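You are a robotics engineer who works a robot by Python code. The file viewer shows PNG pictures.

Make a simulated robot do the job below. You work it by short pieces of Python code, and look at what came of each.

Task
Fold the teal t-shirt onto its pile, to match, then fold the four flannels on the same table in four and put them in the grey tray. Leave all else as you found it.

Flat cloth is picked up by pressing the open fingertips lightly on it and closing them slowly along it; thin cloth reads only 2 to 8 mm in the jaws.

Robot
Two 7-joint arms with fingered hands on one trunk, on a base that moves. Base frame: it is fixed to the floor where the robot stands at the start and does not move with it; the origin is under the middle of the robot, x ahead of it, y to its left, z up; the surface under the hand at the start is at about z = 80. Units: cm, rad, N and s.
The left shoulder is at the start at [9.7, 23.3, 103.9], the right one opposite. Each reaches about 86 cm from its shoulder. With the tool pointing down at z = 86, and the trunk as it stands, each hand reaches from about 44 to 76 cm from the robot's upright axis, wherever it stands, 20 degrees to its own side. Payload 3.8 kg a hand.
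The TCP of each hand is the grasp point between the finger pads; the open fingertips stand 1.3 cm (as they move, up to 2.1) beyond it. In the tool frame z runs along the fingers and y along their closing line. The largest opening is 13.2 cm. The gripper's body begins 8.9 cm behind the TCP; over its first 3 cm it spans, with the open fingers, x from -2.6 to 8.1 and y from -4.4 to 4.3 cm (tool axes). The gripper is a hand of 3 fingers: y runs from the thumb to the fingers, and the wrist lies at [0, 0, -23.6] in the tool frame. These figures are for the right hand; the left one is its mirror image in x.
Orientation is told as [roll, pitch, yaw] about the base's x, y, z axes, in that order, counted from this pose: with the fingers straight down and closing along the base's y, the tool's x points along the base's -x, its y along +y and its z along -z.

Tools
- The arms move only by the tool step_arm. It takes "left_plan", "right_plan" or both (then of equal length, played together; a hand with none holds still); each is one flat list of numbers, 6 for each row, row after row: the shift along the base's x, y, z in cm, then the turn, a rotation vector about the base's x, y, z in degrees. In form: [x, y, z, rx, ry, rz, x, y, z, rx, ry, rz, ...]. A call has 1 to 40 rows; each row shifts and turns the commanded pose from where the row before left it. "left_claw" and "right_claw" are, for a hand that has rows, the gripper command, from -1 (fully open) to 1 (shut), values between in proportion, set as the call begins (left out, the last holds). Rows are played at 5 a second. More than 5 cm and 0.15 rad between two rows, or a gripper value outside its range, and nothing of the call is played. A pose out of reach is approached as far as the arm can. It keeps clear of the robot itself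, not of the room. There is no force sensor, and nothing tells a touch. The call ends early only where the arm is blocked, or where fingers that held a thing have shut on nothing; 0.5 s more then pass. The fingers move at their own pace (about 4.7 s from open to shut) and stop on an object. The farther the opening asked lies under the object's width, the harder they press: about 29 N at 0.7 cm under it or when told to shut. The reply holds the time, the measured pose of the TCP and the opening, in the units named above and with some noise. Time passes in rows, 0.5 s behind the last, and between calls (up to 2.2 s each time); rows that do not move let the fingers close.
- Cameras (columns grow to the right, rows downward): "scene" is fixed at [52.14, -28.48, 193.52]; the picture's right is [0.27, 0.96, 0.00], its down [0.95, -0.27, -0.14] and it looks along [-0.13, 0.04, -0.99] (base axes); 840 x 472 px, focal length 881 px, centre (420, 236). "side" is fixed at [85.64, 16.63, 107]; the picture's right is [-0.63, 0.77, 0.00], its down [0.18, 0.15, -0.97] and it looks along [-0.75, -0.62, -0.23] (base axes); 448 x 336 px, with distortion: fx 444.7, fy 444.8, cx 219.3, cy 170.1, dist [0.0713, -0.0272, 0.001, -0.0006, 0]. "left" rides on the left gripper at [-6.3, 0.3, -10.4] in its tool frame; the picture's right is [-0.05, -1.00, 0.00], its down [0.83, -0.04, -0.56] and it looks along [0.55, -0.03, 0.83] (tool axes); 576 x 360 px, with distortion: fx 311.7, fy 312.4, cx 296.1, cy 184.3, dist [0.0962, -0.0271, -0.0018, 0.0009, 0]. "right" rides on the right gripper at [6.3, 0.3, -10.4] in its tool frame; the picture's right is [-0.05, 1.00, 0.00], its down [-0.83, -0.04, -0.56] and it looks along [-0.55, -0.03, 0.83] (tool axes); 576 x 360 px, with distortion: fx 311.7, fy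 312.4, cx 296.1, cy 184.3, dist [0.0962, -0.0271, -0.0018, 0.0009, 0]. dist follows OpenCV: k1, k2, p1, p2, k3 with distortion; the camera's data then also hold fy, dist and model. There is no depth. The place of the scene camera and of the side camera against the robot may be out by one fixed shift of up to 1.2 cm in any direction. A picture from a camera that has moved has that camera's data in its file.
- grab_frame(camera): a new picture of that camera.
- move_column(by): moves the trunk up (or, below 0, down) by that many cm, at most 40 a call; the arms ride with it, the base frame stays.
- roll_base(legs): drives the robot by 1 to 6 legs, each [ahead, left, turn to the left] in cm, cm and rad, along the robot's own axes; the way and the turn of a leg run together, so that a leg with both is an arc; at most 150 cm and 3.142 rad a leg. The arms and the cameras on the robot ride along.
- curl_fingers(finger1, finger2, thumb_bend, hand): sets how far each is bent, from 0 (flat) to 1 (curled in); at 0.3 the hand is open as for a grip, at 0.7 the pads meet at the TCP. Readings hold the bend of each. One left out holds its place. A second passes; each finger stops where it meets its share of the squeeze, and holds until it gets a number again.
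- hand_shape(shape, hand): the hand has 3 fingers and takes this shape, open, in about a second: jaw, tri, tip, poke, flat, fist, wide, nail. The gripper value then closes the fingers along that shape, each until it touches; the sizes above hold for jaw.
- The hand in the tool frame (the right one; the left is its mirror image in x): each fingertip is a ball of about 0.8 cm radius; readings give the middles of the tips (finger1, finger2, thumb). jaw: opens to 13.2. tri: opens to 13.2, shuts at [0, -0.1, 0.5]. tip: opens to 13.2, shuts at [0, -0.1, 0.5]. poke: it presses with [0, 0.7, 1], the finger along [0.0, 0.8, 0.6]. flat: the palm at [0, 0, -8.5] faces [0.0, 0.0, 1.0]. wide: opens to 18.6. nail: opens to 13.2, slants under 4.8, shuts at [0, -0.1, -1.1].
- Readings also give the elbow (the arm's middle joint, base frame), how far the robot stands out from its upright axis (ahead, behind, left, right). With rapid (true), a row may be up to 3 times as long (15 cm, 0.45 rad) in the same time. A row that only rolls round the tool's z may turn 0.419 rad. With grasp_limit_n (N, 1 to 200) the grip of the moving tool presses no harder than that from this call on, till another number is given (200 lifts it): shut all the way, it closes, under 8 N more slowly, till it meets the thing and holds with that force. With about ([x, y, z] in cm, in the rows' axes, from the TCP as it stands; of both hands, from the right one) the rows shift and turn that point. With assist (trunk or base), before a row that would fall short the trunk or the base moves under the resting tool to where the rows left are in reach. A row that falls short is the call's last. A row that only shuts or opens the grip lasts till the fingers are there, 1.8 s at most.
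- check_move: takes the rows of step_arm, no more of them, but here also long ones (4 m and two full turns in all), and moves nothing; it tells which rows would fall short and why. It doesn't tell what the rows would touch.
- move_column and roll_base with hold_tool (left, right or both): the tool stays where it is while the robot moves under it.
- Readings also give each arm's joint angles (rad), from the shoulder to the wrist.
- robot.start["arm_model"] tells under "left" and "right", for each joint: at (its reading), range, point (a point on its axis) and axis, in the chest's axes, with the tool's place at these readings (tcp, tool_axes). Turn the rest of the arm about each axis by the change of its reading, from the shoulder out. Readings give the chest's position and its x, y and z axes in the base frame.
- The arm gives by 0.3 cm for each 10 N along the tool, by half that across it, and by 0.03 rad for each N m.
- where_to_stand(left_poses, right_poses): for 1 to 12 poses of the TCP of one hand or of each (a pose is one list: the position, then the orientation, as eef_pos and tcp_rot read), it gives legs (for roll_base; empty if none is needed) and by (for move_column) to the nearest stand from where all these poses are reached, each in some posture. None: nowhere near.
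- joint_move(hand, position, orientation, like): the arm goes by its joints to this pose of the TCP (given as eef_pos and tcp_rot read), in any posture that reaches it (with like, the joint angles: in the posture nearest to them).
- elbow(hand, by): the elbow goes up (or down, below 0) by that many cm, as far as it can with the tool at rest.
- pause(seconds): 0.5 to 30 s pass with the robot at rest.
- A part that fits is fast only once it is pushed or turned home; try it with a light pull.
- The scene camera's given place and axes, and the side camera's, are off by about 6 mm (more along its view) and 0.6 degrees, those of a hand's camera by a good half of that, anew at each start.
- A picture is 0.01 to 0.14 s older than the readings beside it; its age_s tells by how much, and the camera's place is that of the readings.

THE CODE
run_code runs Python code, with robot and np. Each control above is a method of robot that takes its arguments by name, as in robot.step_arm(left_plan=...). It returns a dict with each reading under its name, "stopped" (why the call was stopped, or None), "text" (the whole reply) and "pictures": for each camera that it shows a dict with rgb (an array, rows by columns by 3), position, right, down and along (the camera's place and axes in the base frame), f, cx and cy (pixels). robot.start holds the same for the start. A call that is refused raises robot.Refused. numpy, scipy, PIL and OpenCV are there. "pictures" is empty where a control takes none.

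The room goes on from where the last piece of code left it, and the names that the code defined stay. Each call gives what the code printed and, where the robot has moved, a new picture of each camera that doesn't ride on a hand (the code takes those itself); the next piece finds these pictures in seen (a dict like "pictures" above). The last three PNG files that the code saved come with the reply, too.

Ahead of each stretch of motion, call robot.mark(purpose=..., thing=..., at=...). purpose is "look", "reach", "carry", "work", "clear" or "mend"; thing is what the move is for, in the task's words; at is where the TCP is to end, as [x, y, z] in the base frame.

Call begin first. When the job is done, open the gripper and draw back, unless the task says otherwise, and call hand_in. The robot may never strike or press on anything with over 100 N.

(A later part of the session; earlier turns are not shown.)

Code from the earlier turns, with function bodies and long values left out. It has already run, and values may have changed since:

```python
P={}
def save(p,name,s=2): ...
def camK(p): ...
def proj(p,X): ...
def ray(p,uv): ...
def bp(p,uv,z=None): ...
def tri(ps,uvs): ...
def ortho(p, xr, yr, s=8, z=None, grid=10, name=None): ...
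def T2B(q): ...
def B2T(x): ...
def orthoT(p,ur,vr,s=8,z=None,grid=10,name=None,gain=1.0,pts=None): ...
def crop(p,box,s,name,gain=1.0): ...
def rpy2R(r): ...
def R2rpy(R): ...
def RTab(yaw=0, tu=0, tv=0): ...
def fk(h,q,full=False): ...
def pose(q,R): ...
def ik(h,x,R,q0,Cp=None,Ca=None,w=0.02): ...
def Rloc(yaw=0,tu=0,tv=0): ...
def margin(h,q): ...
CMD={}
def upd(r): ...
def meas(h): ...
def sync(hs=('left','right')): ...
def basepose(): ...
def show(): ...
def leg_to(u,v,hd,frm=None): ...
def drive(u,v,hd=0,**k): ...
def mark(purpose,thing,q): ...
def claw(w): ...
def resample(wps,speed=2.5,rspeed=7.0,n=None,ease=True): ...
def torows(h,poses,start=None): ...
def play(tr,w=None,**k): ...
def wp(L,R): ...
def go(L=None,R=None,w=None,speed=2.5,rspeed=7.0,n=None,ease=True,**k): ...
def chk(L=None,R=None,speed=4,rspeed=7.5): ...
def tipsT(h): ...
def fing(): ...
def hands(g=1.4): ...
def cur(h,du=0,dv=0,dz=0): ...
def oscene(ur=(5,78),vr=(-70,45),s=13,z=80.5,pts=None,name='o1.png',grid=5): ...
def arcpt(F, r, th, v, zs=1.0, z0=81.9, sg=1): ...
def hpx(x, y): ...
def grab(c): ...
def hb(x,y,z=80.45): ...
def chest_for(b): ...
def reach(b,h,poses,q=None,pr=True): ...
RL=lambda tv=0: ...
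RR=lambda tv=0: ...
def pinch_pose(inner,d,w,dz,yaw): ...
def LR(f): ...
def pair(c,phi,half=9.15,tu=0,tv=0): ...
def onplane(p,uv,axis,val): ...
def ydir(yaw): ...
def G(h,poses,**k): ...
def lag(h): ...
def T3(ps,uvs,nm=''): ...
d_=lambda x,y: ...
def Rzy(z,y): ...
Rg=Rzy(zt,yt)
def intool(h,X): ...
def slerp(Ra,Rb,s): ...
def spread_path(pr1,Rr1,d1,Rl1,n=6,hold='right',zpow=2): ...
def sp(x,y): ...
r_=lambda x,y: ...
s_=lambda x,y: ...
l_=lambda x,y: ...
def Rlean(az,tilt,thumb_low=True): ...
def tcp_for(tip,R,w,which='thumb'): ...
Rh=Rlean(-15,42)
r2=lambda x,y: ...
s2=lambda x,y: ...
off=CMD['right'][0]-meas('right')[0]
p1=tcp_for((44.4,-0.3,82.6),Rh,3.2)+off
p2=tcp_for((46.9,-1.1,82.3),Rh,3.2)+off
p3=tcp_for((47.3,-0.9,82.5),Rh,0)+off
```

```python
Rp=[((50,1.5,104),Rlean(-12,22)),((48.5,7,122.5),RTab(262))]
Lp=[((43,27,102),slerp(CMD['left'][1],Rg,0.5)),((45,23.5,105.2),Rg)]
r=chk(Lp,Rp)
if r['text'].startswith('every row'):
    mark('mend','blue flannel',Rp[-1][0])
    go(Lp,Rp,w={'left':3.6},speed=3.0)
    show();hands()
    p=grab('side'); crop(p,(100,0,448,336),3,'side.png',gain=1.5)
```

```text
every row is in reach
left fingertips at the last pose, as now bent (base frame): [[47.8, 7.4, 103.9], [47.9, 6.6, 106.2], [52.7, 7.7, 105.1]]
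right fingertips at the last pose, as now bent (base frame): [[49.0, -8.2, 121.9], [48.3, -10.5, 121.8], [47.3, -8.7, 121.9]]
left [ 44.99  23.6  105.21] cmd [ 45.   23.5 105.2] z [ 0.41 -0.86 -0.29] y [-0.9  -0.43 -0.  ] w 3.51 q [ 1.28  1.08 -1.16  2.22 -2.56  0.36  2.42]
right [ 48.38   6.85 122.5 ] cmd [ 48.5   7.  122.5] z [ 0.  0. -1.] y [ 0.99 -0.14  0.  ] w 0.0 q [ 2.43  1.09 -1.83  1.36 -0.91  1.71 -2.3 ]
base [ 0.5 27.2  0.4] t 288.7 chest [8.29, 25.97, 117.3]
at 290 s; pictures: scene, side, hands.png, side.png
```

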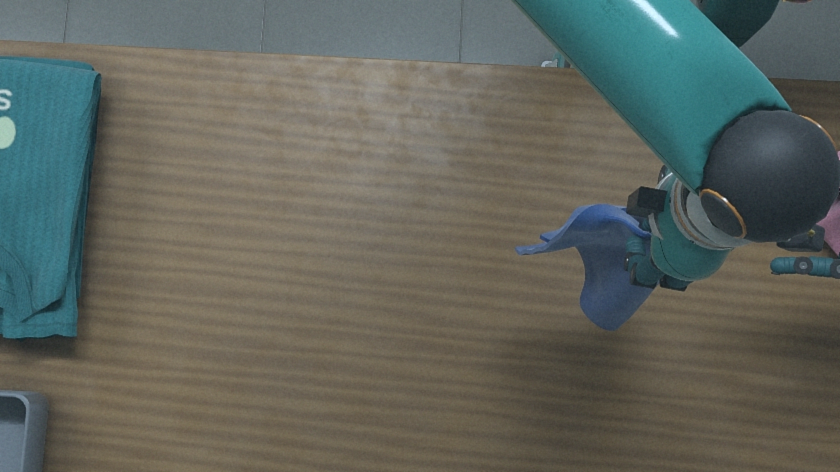

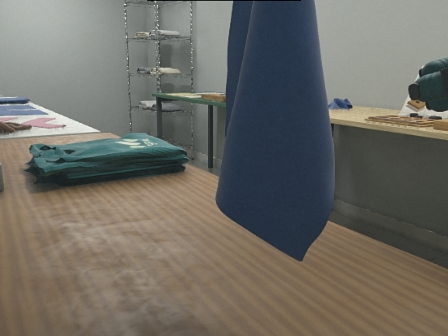

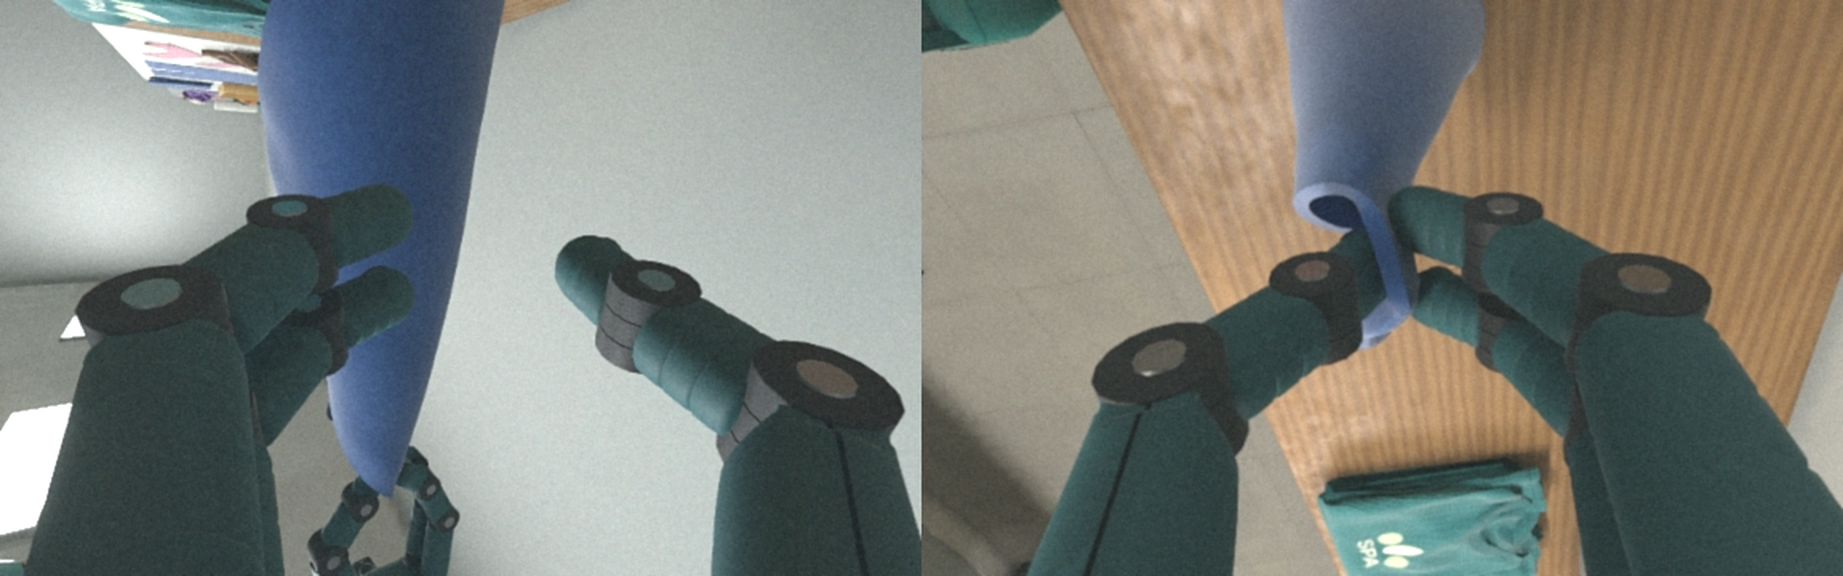

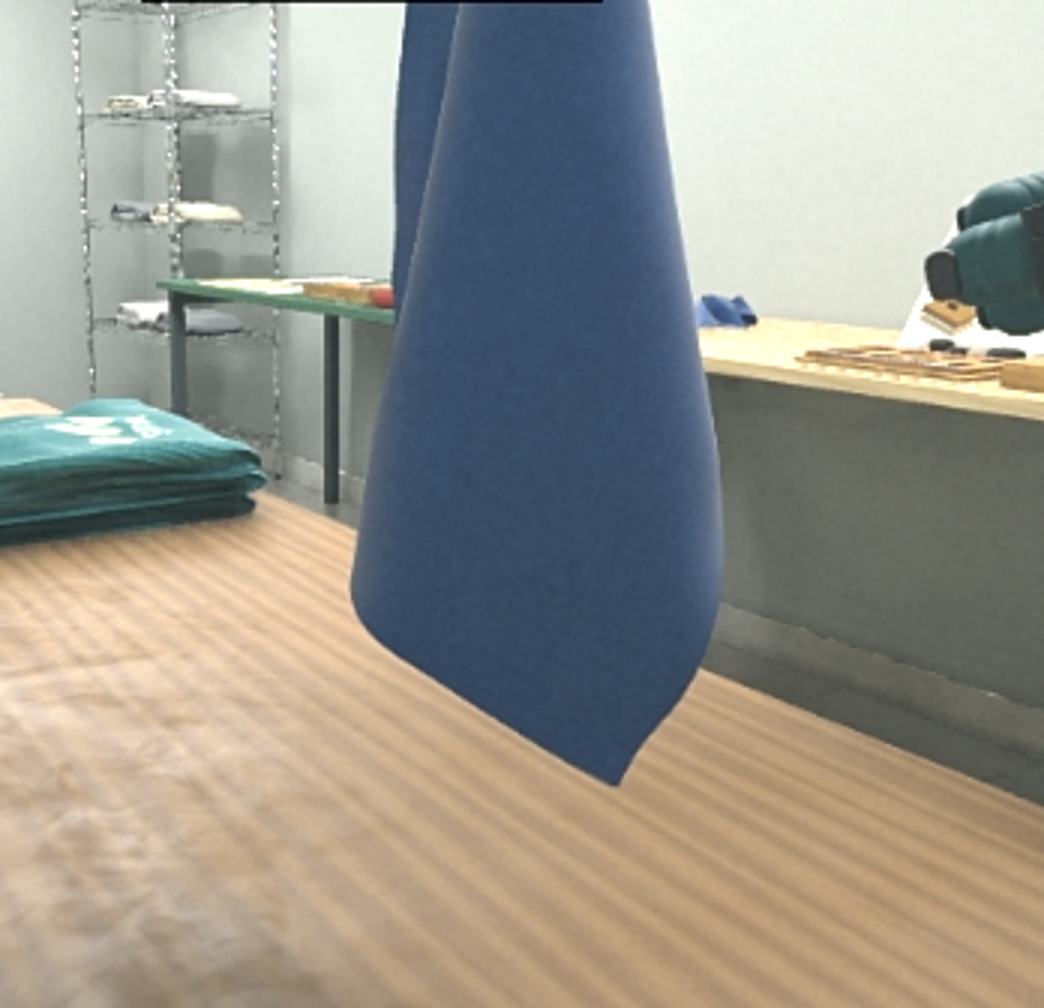

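```python
ps=grab('scene');crop(ps,(500,170,700,345),6,'scene.png',gain=1.5)
g=meas('right')[0]
for uv in ((516,250),(541,237)):
    for z in (94,97,100,103): 
        X=onplane(ps,uv,2,z);print(uv,X,np.linalg.norm(X-g).round(1))
crop(grab('right'),(180,0,400,260),4.5,'r.png',gain=1.3)
crop(grab('left'),(130,200,350,360),5,'l.png',gain=1.5)
```

```text
(516, 250) [45.8 -0.7 94. ] 29.6
(516, 250) [46.2 -1.  97. ] 26.8
(516, 250) [ 46.6  -1.3 100. ] 24.0
(516, 250) [ 47.   -1.7 103. ] 21.3
(541, 237) [44.2  2.1 94. ] 29.2
(541, 237) [44.6  1.7 97. ] 26.3
(541, 237) [ 45.1   1.3 100. ] 23.4
(541, 237) [ 45.5   0.9 103. ] 20.6
at 294 s; pictures: scene.png, r.png, l.png
```

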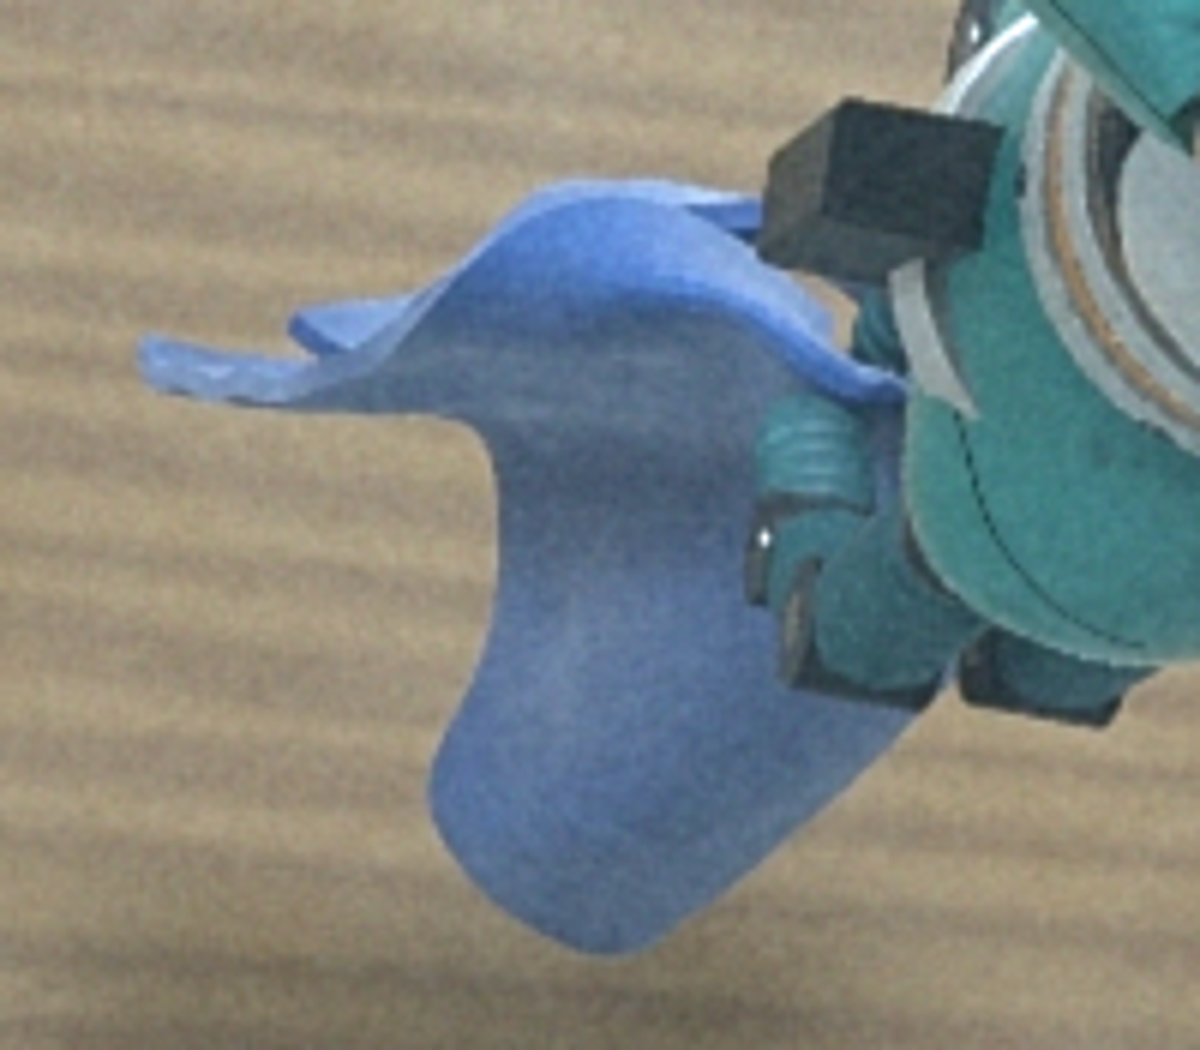

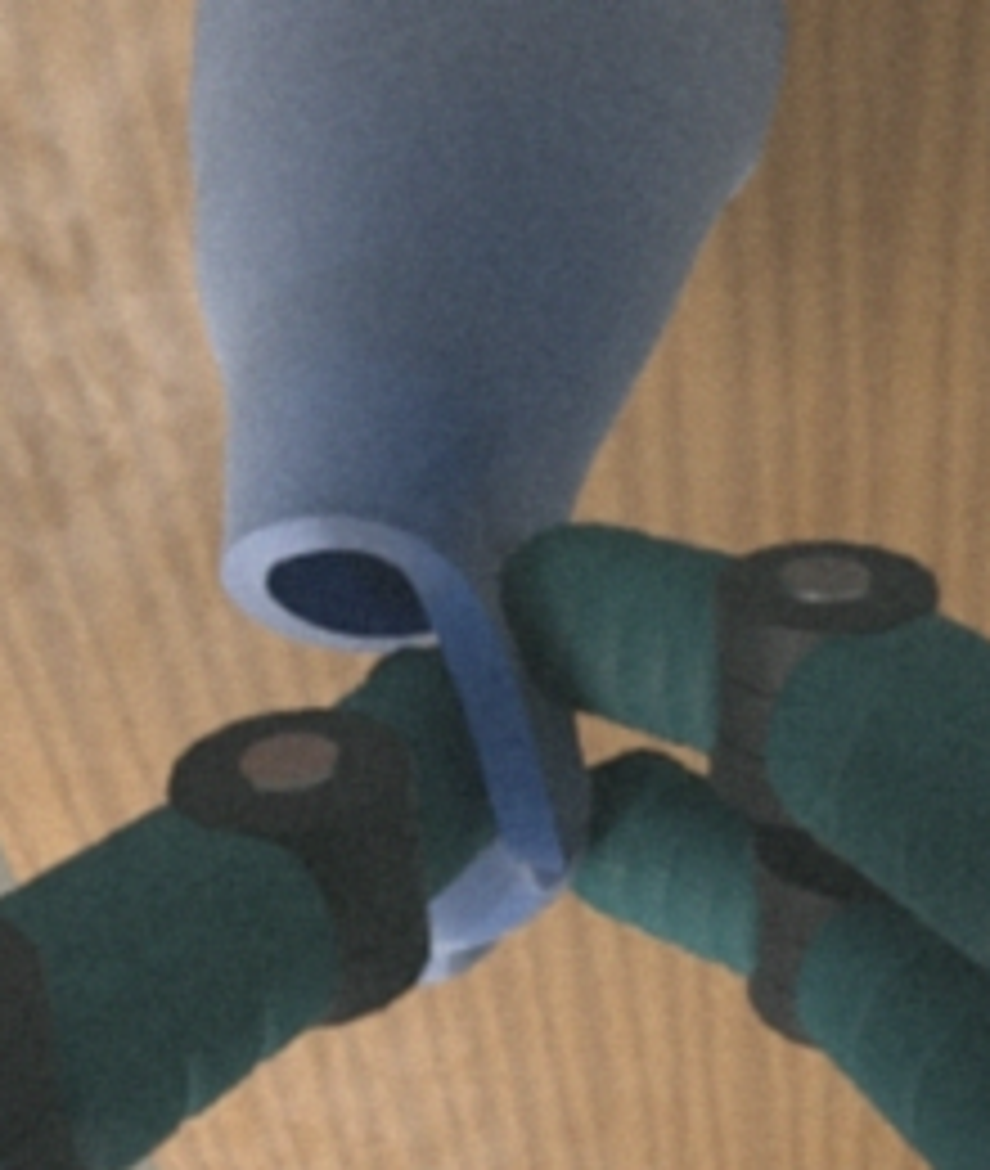

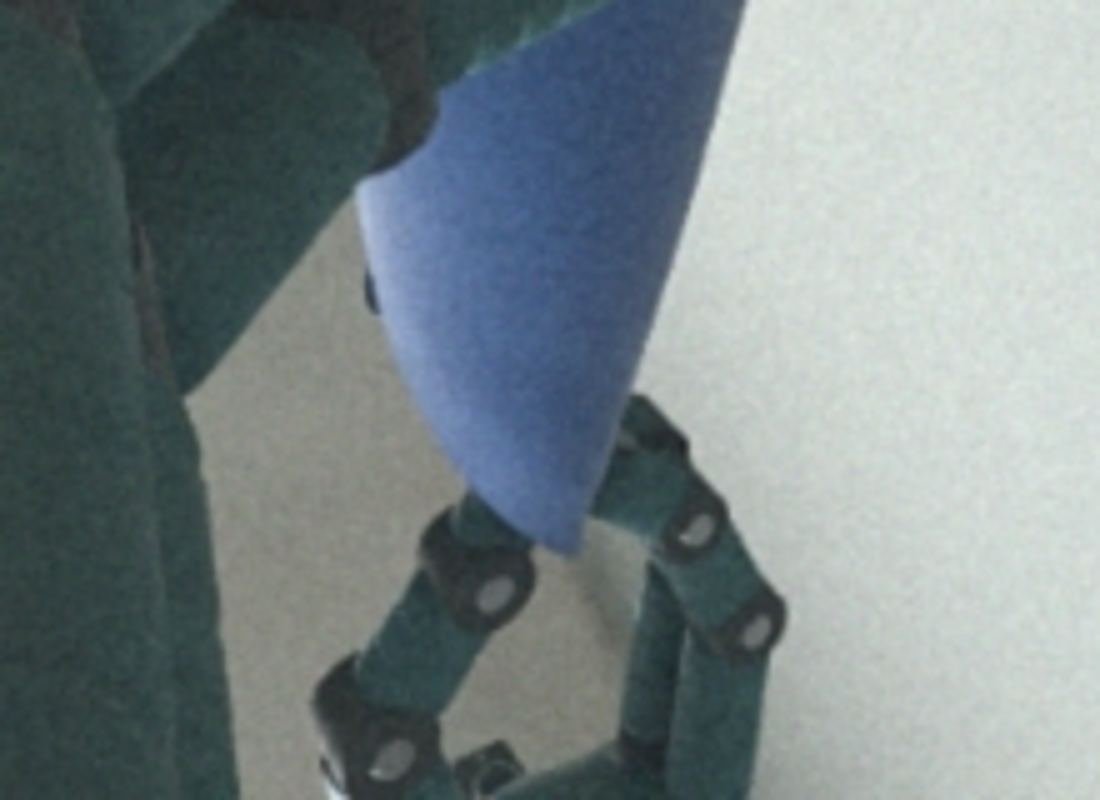

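```python
def rotv(x,a):
    a=np.radians(a);return np.array([x[0]*np.cos(a)-x[1]*np.sin(a),x[0]*np.sin(a)+x[1]*np.cos(a),x[2]])
pL,RLm=meas('left');Dw=pL+B2T(RLm@np.array([-1.5,0,5.5]))
pr=Dw-rotv(np.array([46.2,-1,97])-meas('right')[0],-147);print(Dw,pr)
Rp=[((CMD['right'][0]+pr)/2,RTab(188.5)),(pr,RTab(115))]
r=chk(R=Rp)
if r['text'].startswith('every row'):
    mark('mend','blue flannel',pr)
    go(R=Rp,rspeed=8.0)
    show();hands()
    p=grab('side'); crop(p,(148,0,448,336),3,'side.png',gain=1.5)
```

```text
[ 47.07580684  19.23401883 102.20096166] [ 49.52063584  11.46709949 127.70096166]
every row is in reach
right fingertips at the last pose, as now bent (base frame): [[50.1, -6.3, 127.2], [49.4, -3.9, 127.2], [51.1, -4.9, 127.2]]
left [ 45.01  23.58 105.19] cmd [ 45.   23.5 105.2] z [ 0.41 -0.87 -0.29] y [-0.9  -0.43 -0.  ] w 3.51 q [ 1.27  1.07 -1.14  2.22 -2.53  0.37  2.39]
right [ 49.42  11.36 127.68] cmd [ 49.52  11.47 127.7 ] z [ 0.  0. -1.] y [-0.91 -0.42 -0.  ] w 0.0 q [ 2.63  0.85 -2.14  1.1  -0.64  1.72  0.12]
base [ 0.5 27.3  0.4] t 300.2 chest [8.32, 25.98, 117.26]
at 302 s; pictures: scene, side, hands.png, side.png
```

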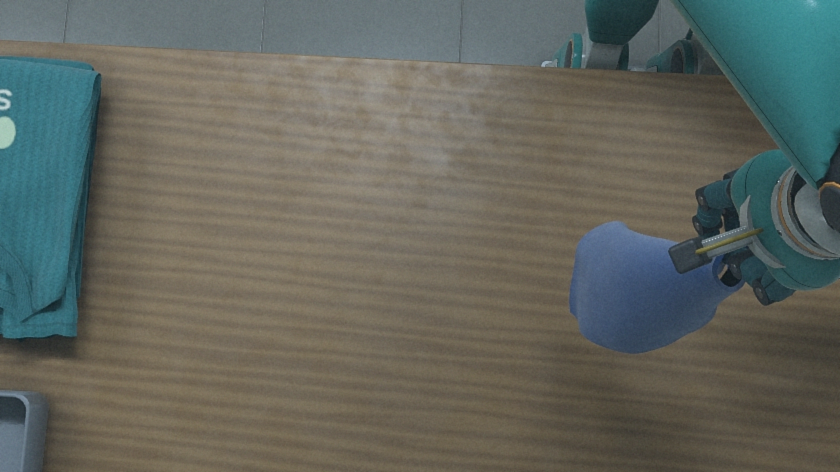

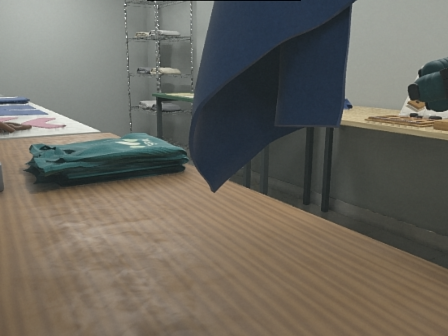

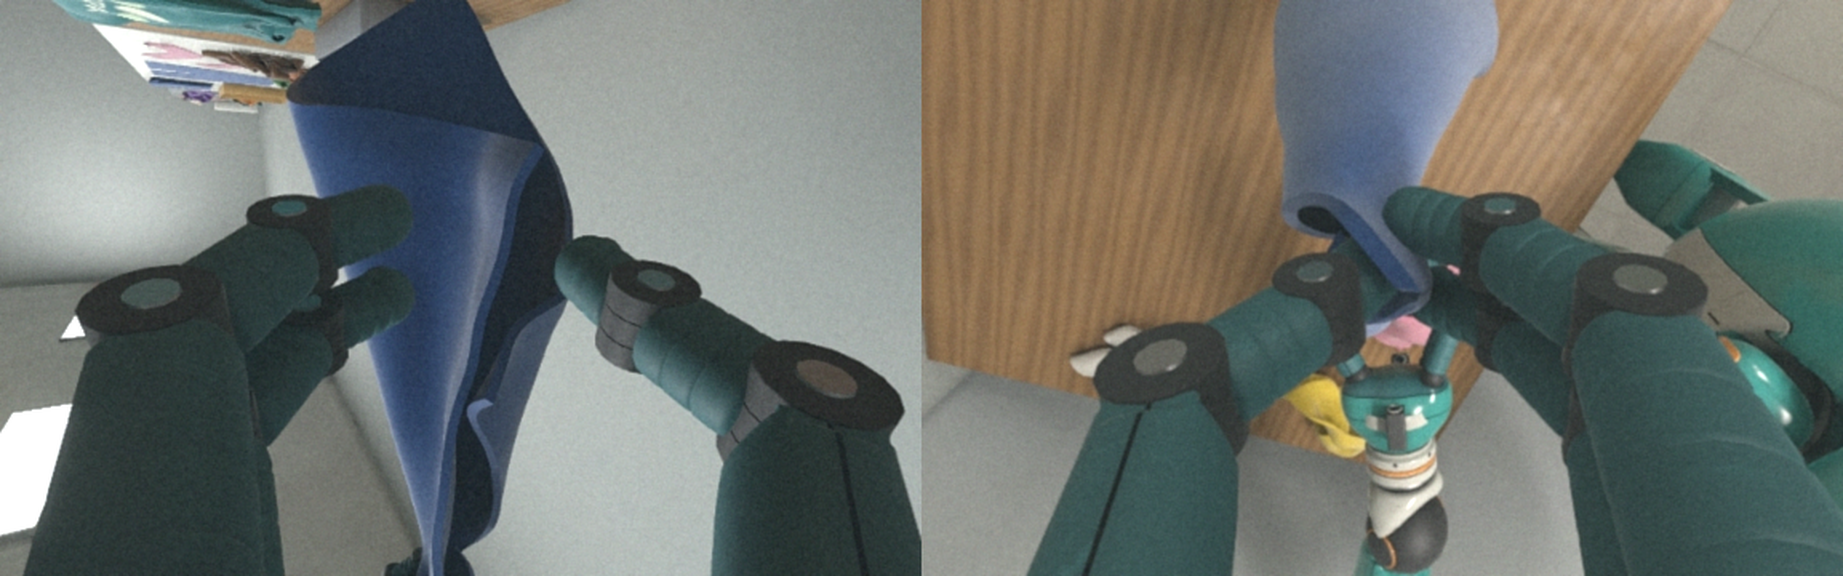

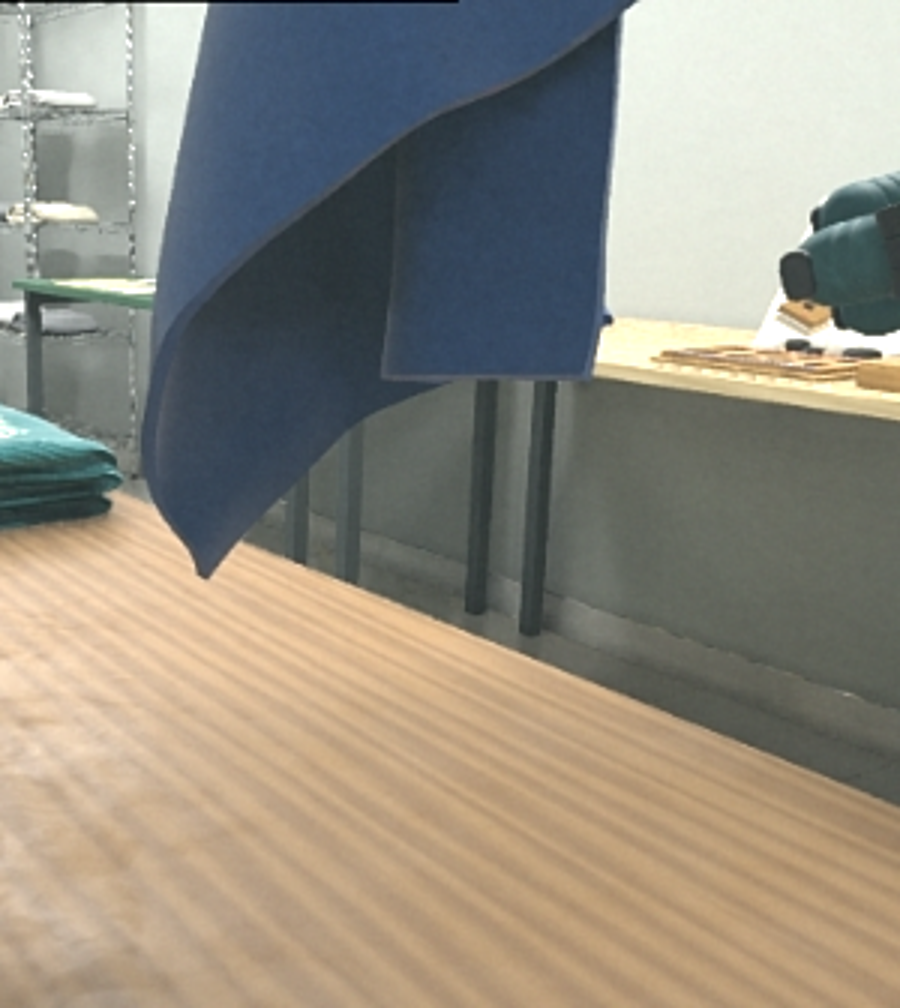

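```python
def sd_(x,y,x0=148,s=3): return (x/s+x0,y/s)
B_=T3([P['left'],P['side']],[hpx(540,143)[1],sd_(592,378)],'B');print(intool('left',B_))
for xy in ((520,180),(505,230),(490,290)):
    best=None
    for yy in range(0,378,4):
        xx=np.interp(yy,[20,200,378],[620,607,592]);X,r=tri([P['left'],P['side']],[hpx(*xy)[1],sd_(xx,yy)])
        if best is None or r[0]<best[0]: best=(r[0],B2T(X))
    print('edge',best[1].round(1),intool('left',best[1]))
for xy in ((520,140),(500,136),(480,132),(440,125)):
    X=onplane(P['left'],hpx(*xy)[1],2,B_[2]);print('low',X,intool('left',X))
crop(P['left'],(250,50,400,250),6,'l.png',gain=1.5)
```

```text
B [ 49.4  19.2 102.2] [0.17 0.17]
[-1.2 -2.1  6.4]
edge [ 49.   18.8 103.3] [-0.1 -1.6  6.3]
edge [ 48.7  18.6 105. ] [ 1.6 -1.2  5.9]
edge [ 48.3  18.3 107.3] [ 3.8 -0.8  5.3]
low [ 15.   74.7 102.2] [-19.7   5.2 -55.7]
low [ 30.5  50.4 102.2] [-11.6   1.6 -28.3]
low [ 34.3  44.5 102.2] [ -9.6   0.7 -21.7]
low [ 36.8  40.8 102.2] [ -8.3   0.  -17.4]
at 302 s; pictures: l.png
```

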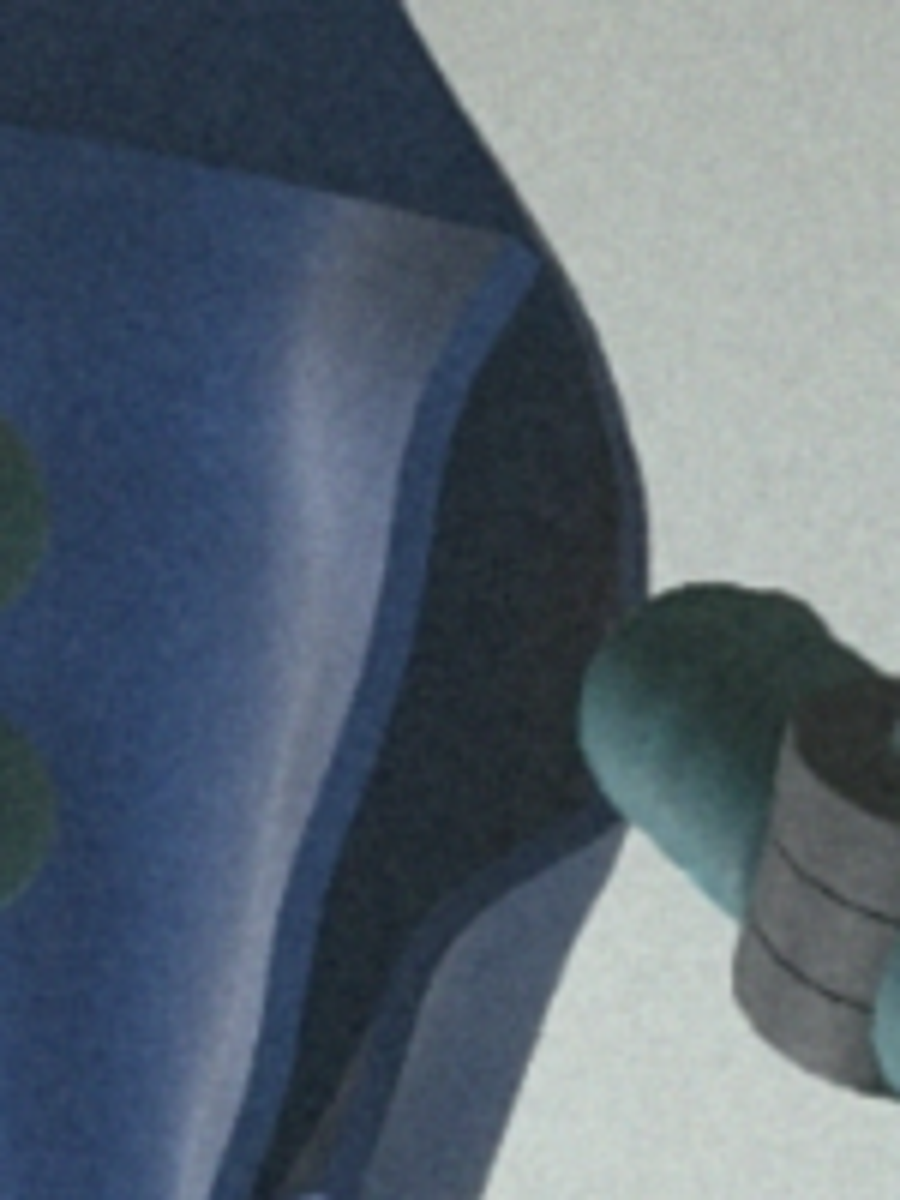

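```python
pL,RLm=meas('left')
g1=CMD['left'][0]+B2T(RLm@np.array([0.15,-1.3,3.5]));gp=CMD['left'][0]+B2T(RLm@np.array([0.3,-1.2,7.7]))
mark('reach','blue flannel',gp)
go(L=[g1,gp],speed=2.2)
go(L=[gp],w=0,n=3)
show();hands()
p=grab('side'); crop(p,(148,0,448,336),3,'side.png',gain=1.5)
Lp,Rp=spread_path((46,-0.5,115),RTab(90,0,30),(0,23.5,10),RTab(90,0,15),zpow=2)
for a,b in zip(Lp,Rp): print(a[0].round(1),b[0].round(1))
r=chk(Lp,Rp)
```

```text
left [ 49.25  17.29 103.26] cmd [ 49.29  17.27 103.29] z [ 0.41 -0.87 -0.29] y [-0.9  -0.43 -0.  ] w 0.0 q [ 1.3   0.82 -1.16  1.97 -2.5   0.39  2.29]
right [ 49.43  11.31 127.7 ] cmd [ 49.52  11.47 127.7 ] z [ 0.  0. -1.] y [-0.91 -0.42 -0.  ] w 0.0 q [ 2.62  0.84 -2.14  1.09 -0.64  1.72  0.12]
base [ 0.5 27.2  0.4] t 306.2 chest [8.23, 26.0, 117.35]
[ 48.7  21.9 105.9] [ 48.9   9.5 127.3]
[ 48.1  25.3 109.4] [ 48.3   7.5 126.3]
[ 47.6  27.4 113.5] [ 47.8   5.5 124.5]
[ 47.   27.8 117.7] [ 47.2   3.5 122.1]
[ 46.5  26.4 121.7] [ 46.6   1.5 118.9]
[ 46.  23. 125.] [ 46.   -0.5 115. ]
every row is in reach
left fingertips at the last pose, as now bent (base frame): [[50.9, 8.5, 124.7], [50.1, 6.3, 124.0], [51.9, 6.8, 124.5]]
right fingertips at the last pose, as now bent (base frame): [[42.7, -16.1, 113.9], [43.0, -13.9, 115.0], [44.0, -15.5, 114.6]]
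at 307 s; pictures: scene, side, hands.png, side.png
```

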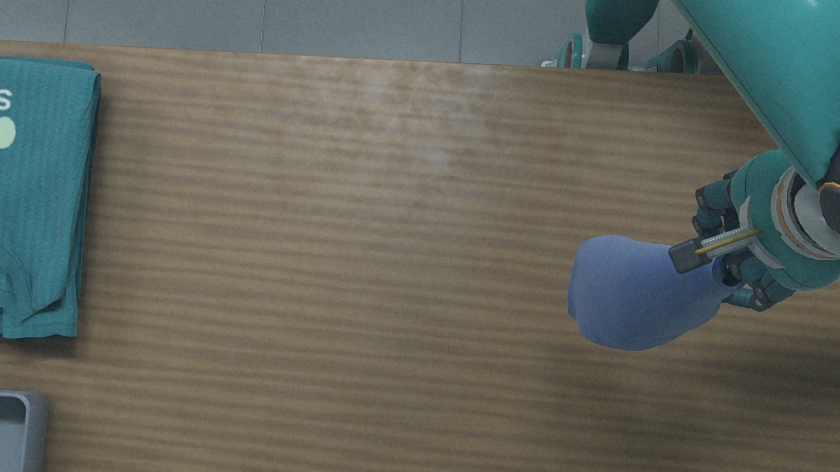

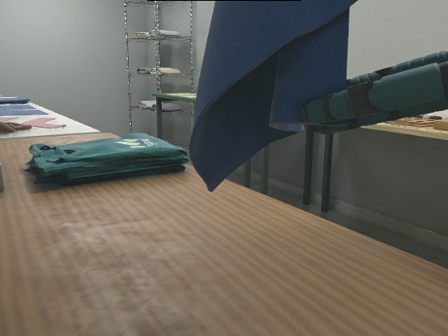

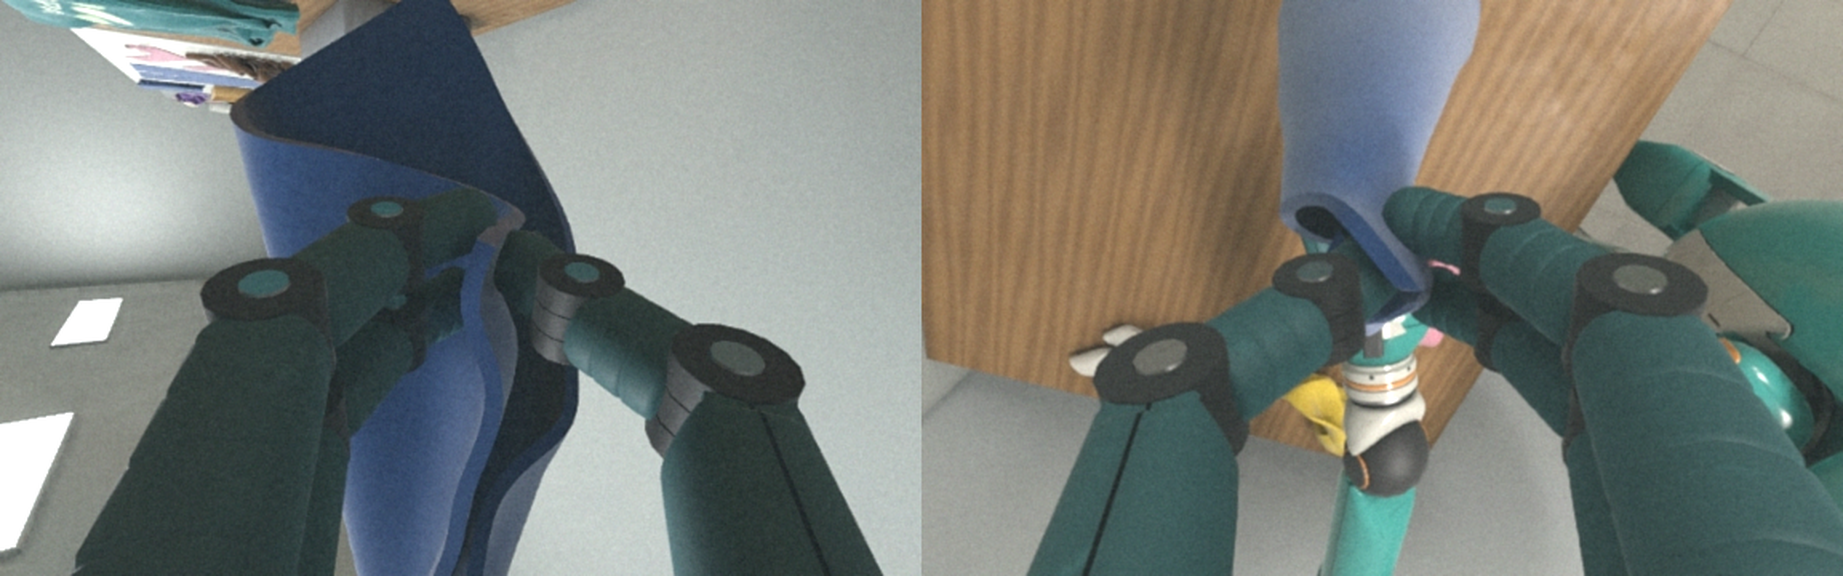

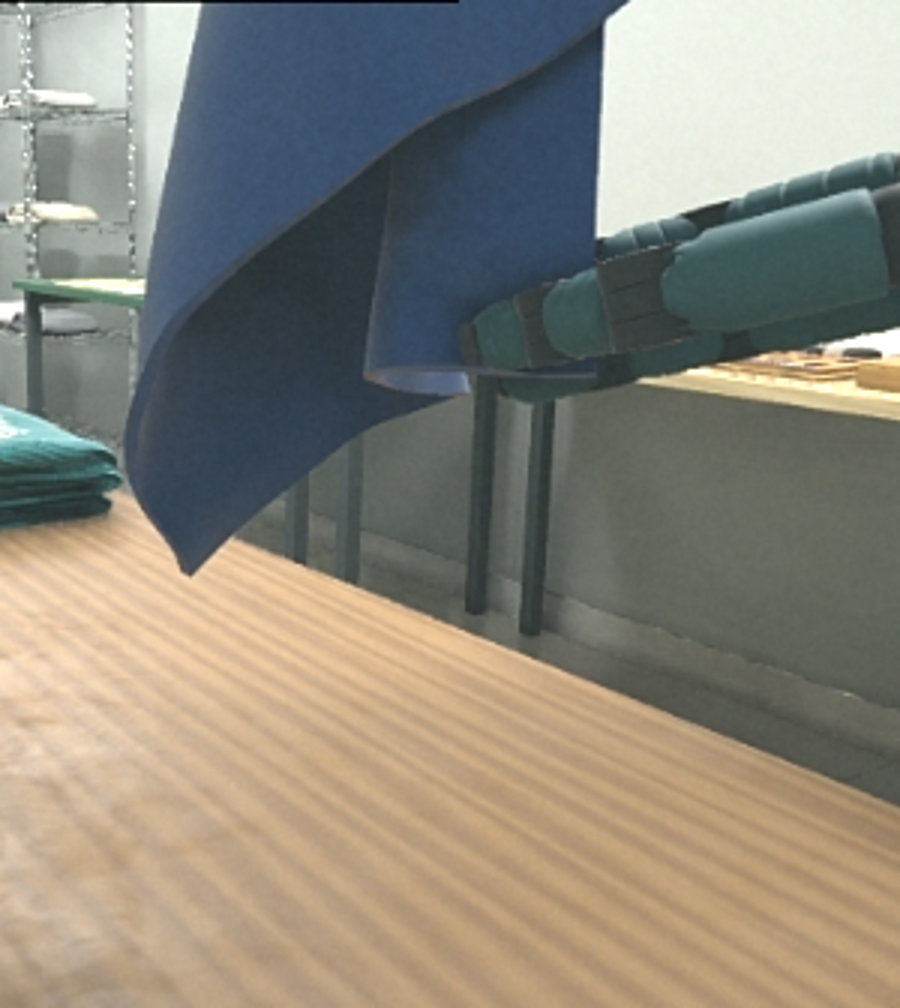

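```python
Rgr=Rzy(np.array([0.2,0.94,-0.29]),np.array([-0.98,0.21,0]))
mark('mend','blue flannel',Lp[-1][0])
go(Lp,Rp,speed=2.8,rspeed=7.5)
hands()
crop(grab('side'),(100,0,448,336),3,'side.png',gain=1.5)
r=chk(R=[((45,-1,109),slerp(CMD['right'][1],Rgr,.5)),((44.5,3,102.5),Rgr)])
```

```text
every row is in reach
right fingertips at the last pose, as now bent (base frame): [[42.7, -11.2, 101.2], [42.8, -10.3, 103.4], [43.8, -11.6, 102.3]]
at 312 s; pictures: scene, side, hands.png, side.png
```

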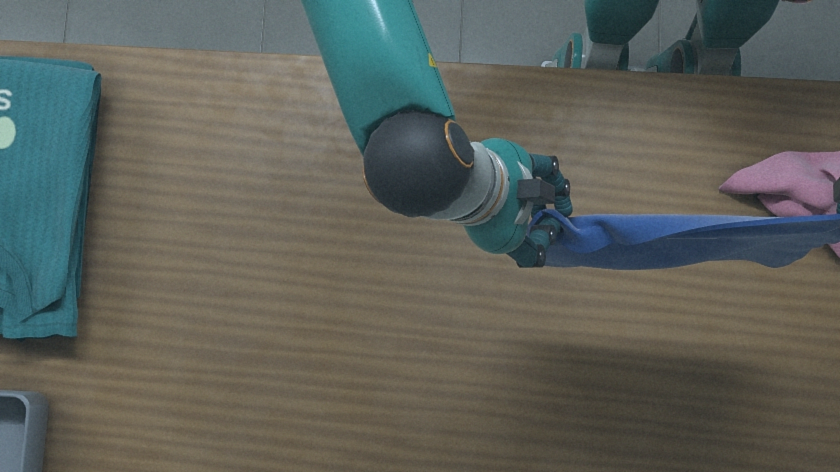

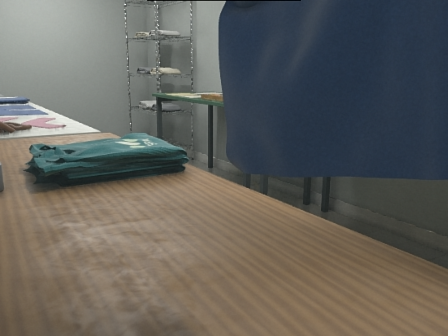

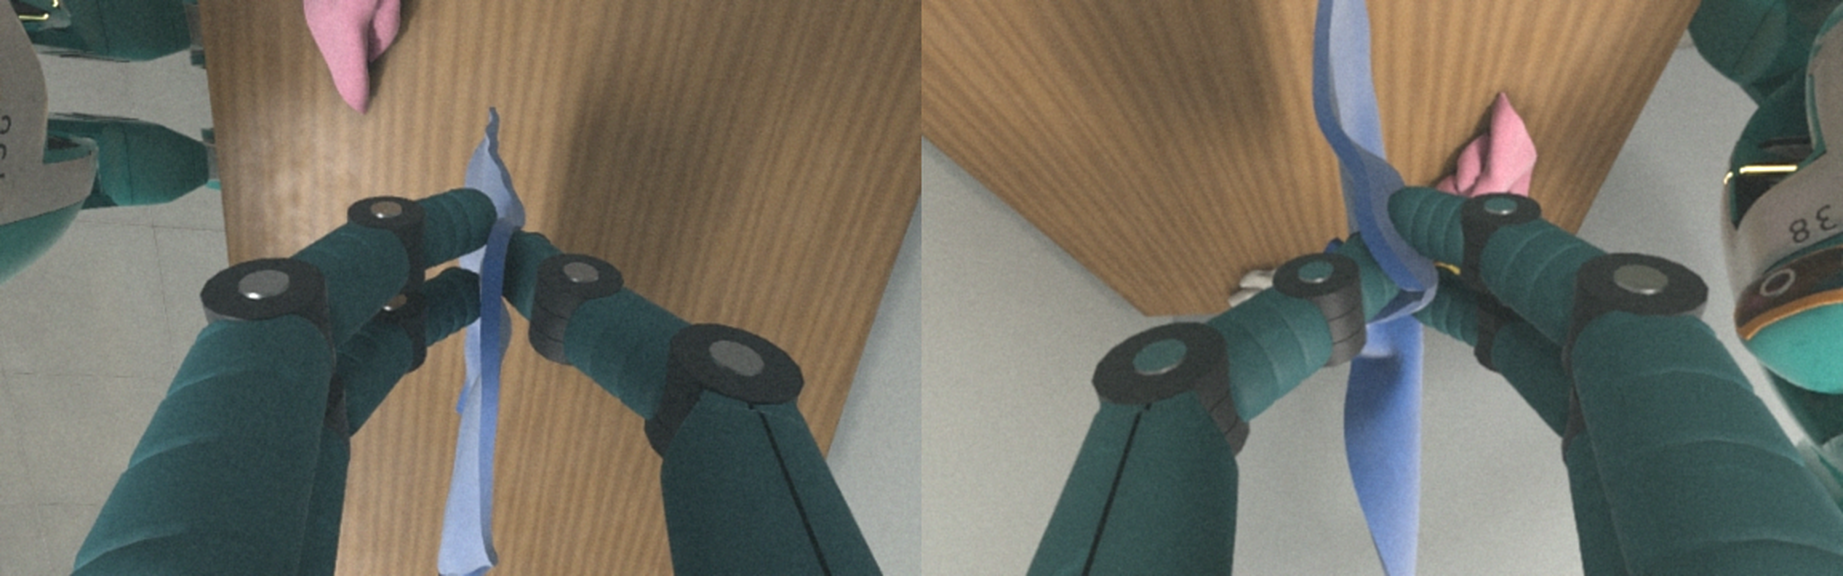

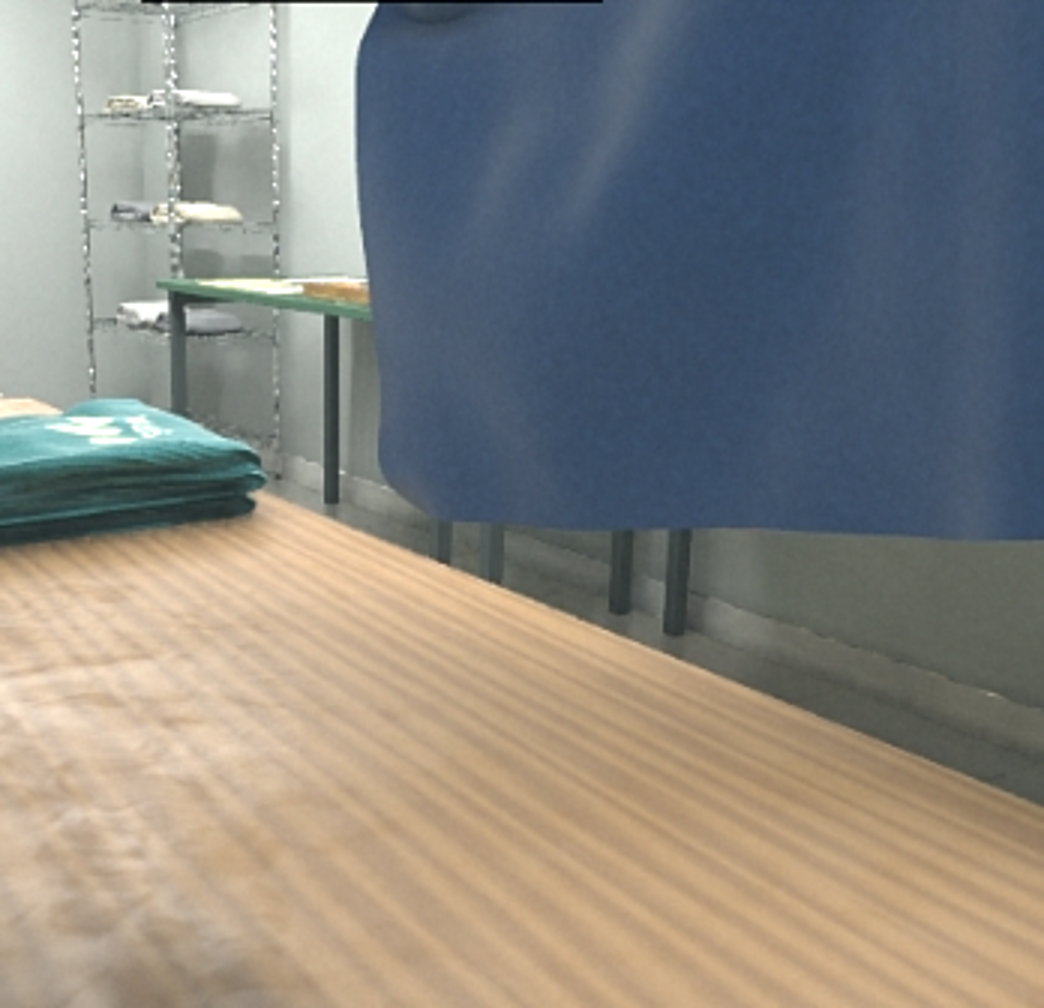

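```python
mark('mend','blue flannel',(44.5,3,102.5))
go(R=[(cur('right',0,1.0,-1.5),slerp(CMD['right'][1],Rgr,.1))],w=3.6,n=4)
go(R=[((45.2,0.5,108),slerp(CMD['right'][1],Rgr,.55)),((44.5,3,102.5),Rgr)],speed=2.5,rspeed=7.5)
show();hands()
crop(grab('side'),(148,0,448,336),3,'side.png',gain=1.5)
```

```text
left [ 45.97  23.03 124.98] cmd [ 46.  23. 125.] z [ 0.    0.25 -0.97] y [-1. -0. -0.] w 0.0 q [ 2.49  0.22 -1.74  0.61 -0.91  2.01  0.84]
right [ 44.39   2.87 102.47] cmd [ 44.5   3.  102.5] z [ 0.2   0.94 -0.29] y [-0.98  0.21  0.  ] w 3.63 q [ 1.73  1.64 -2.06  1.78  0.28  0.93 -0.56]
base [ 0.5 27.2  0.4] t 315.5 chest [8.24, 25.99, 117.35]
at 317 s; pictures: scene, side, hands.png, side.png
```

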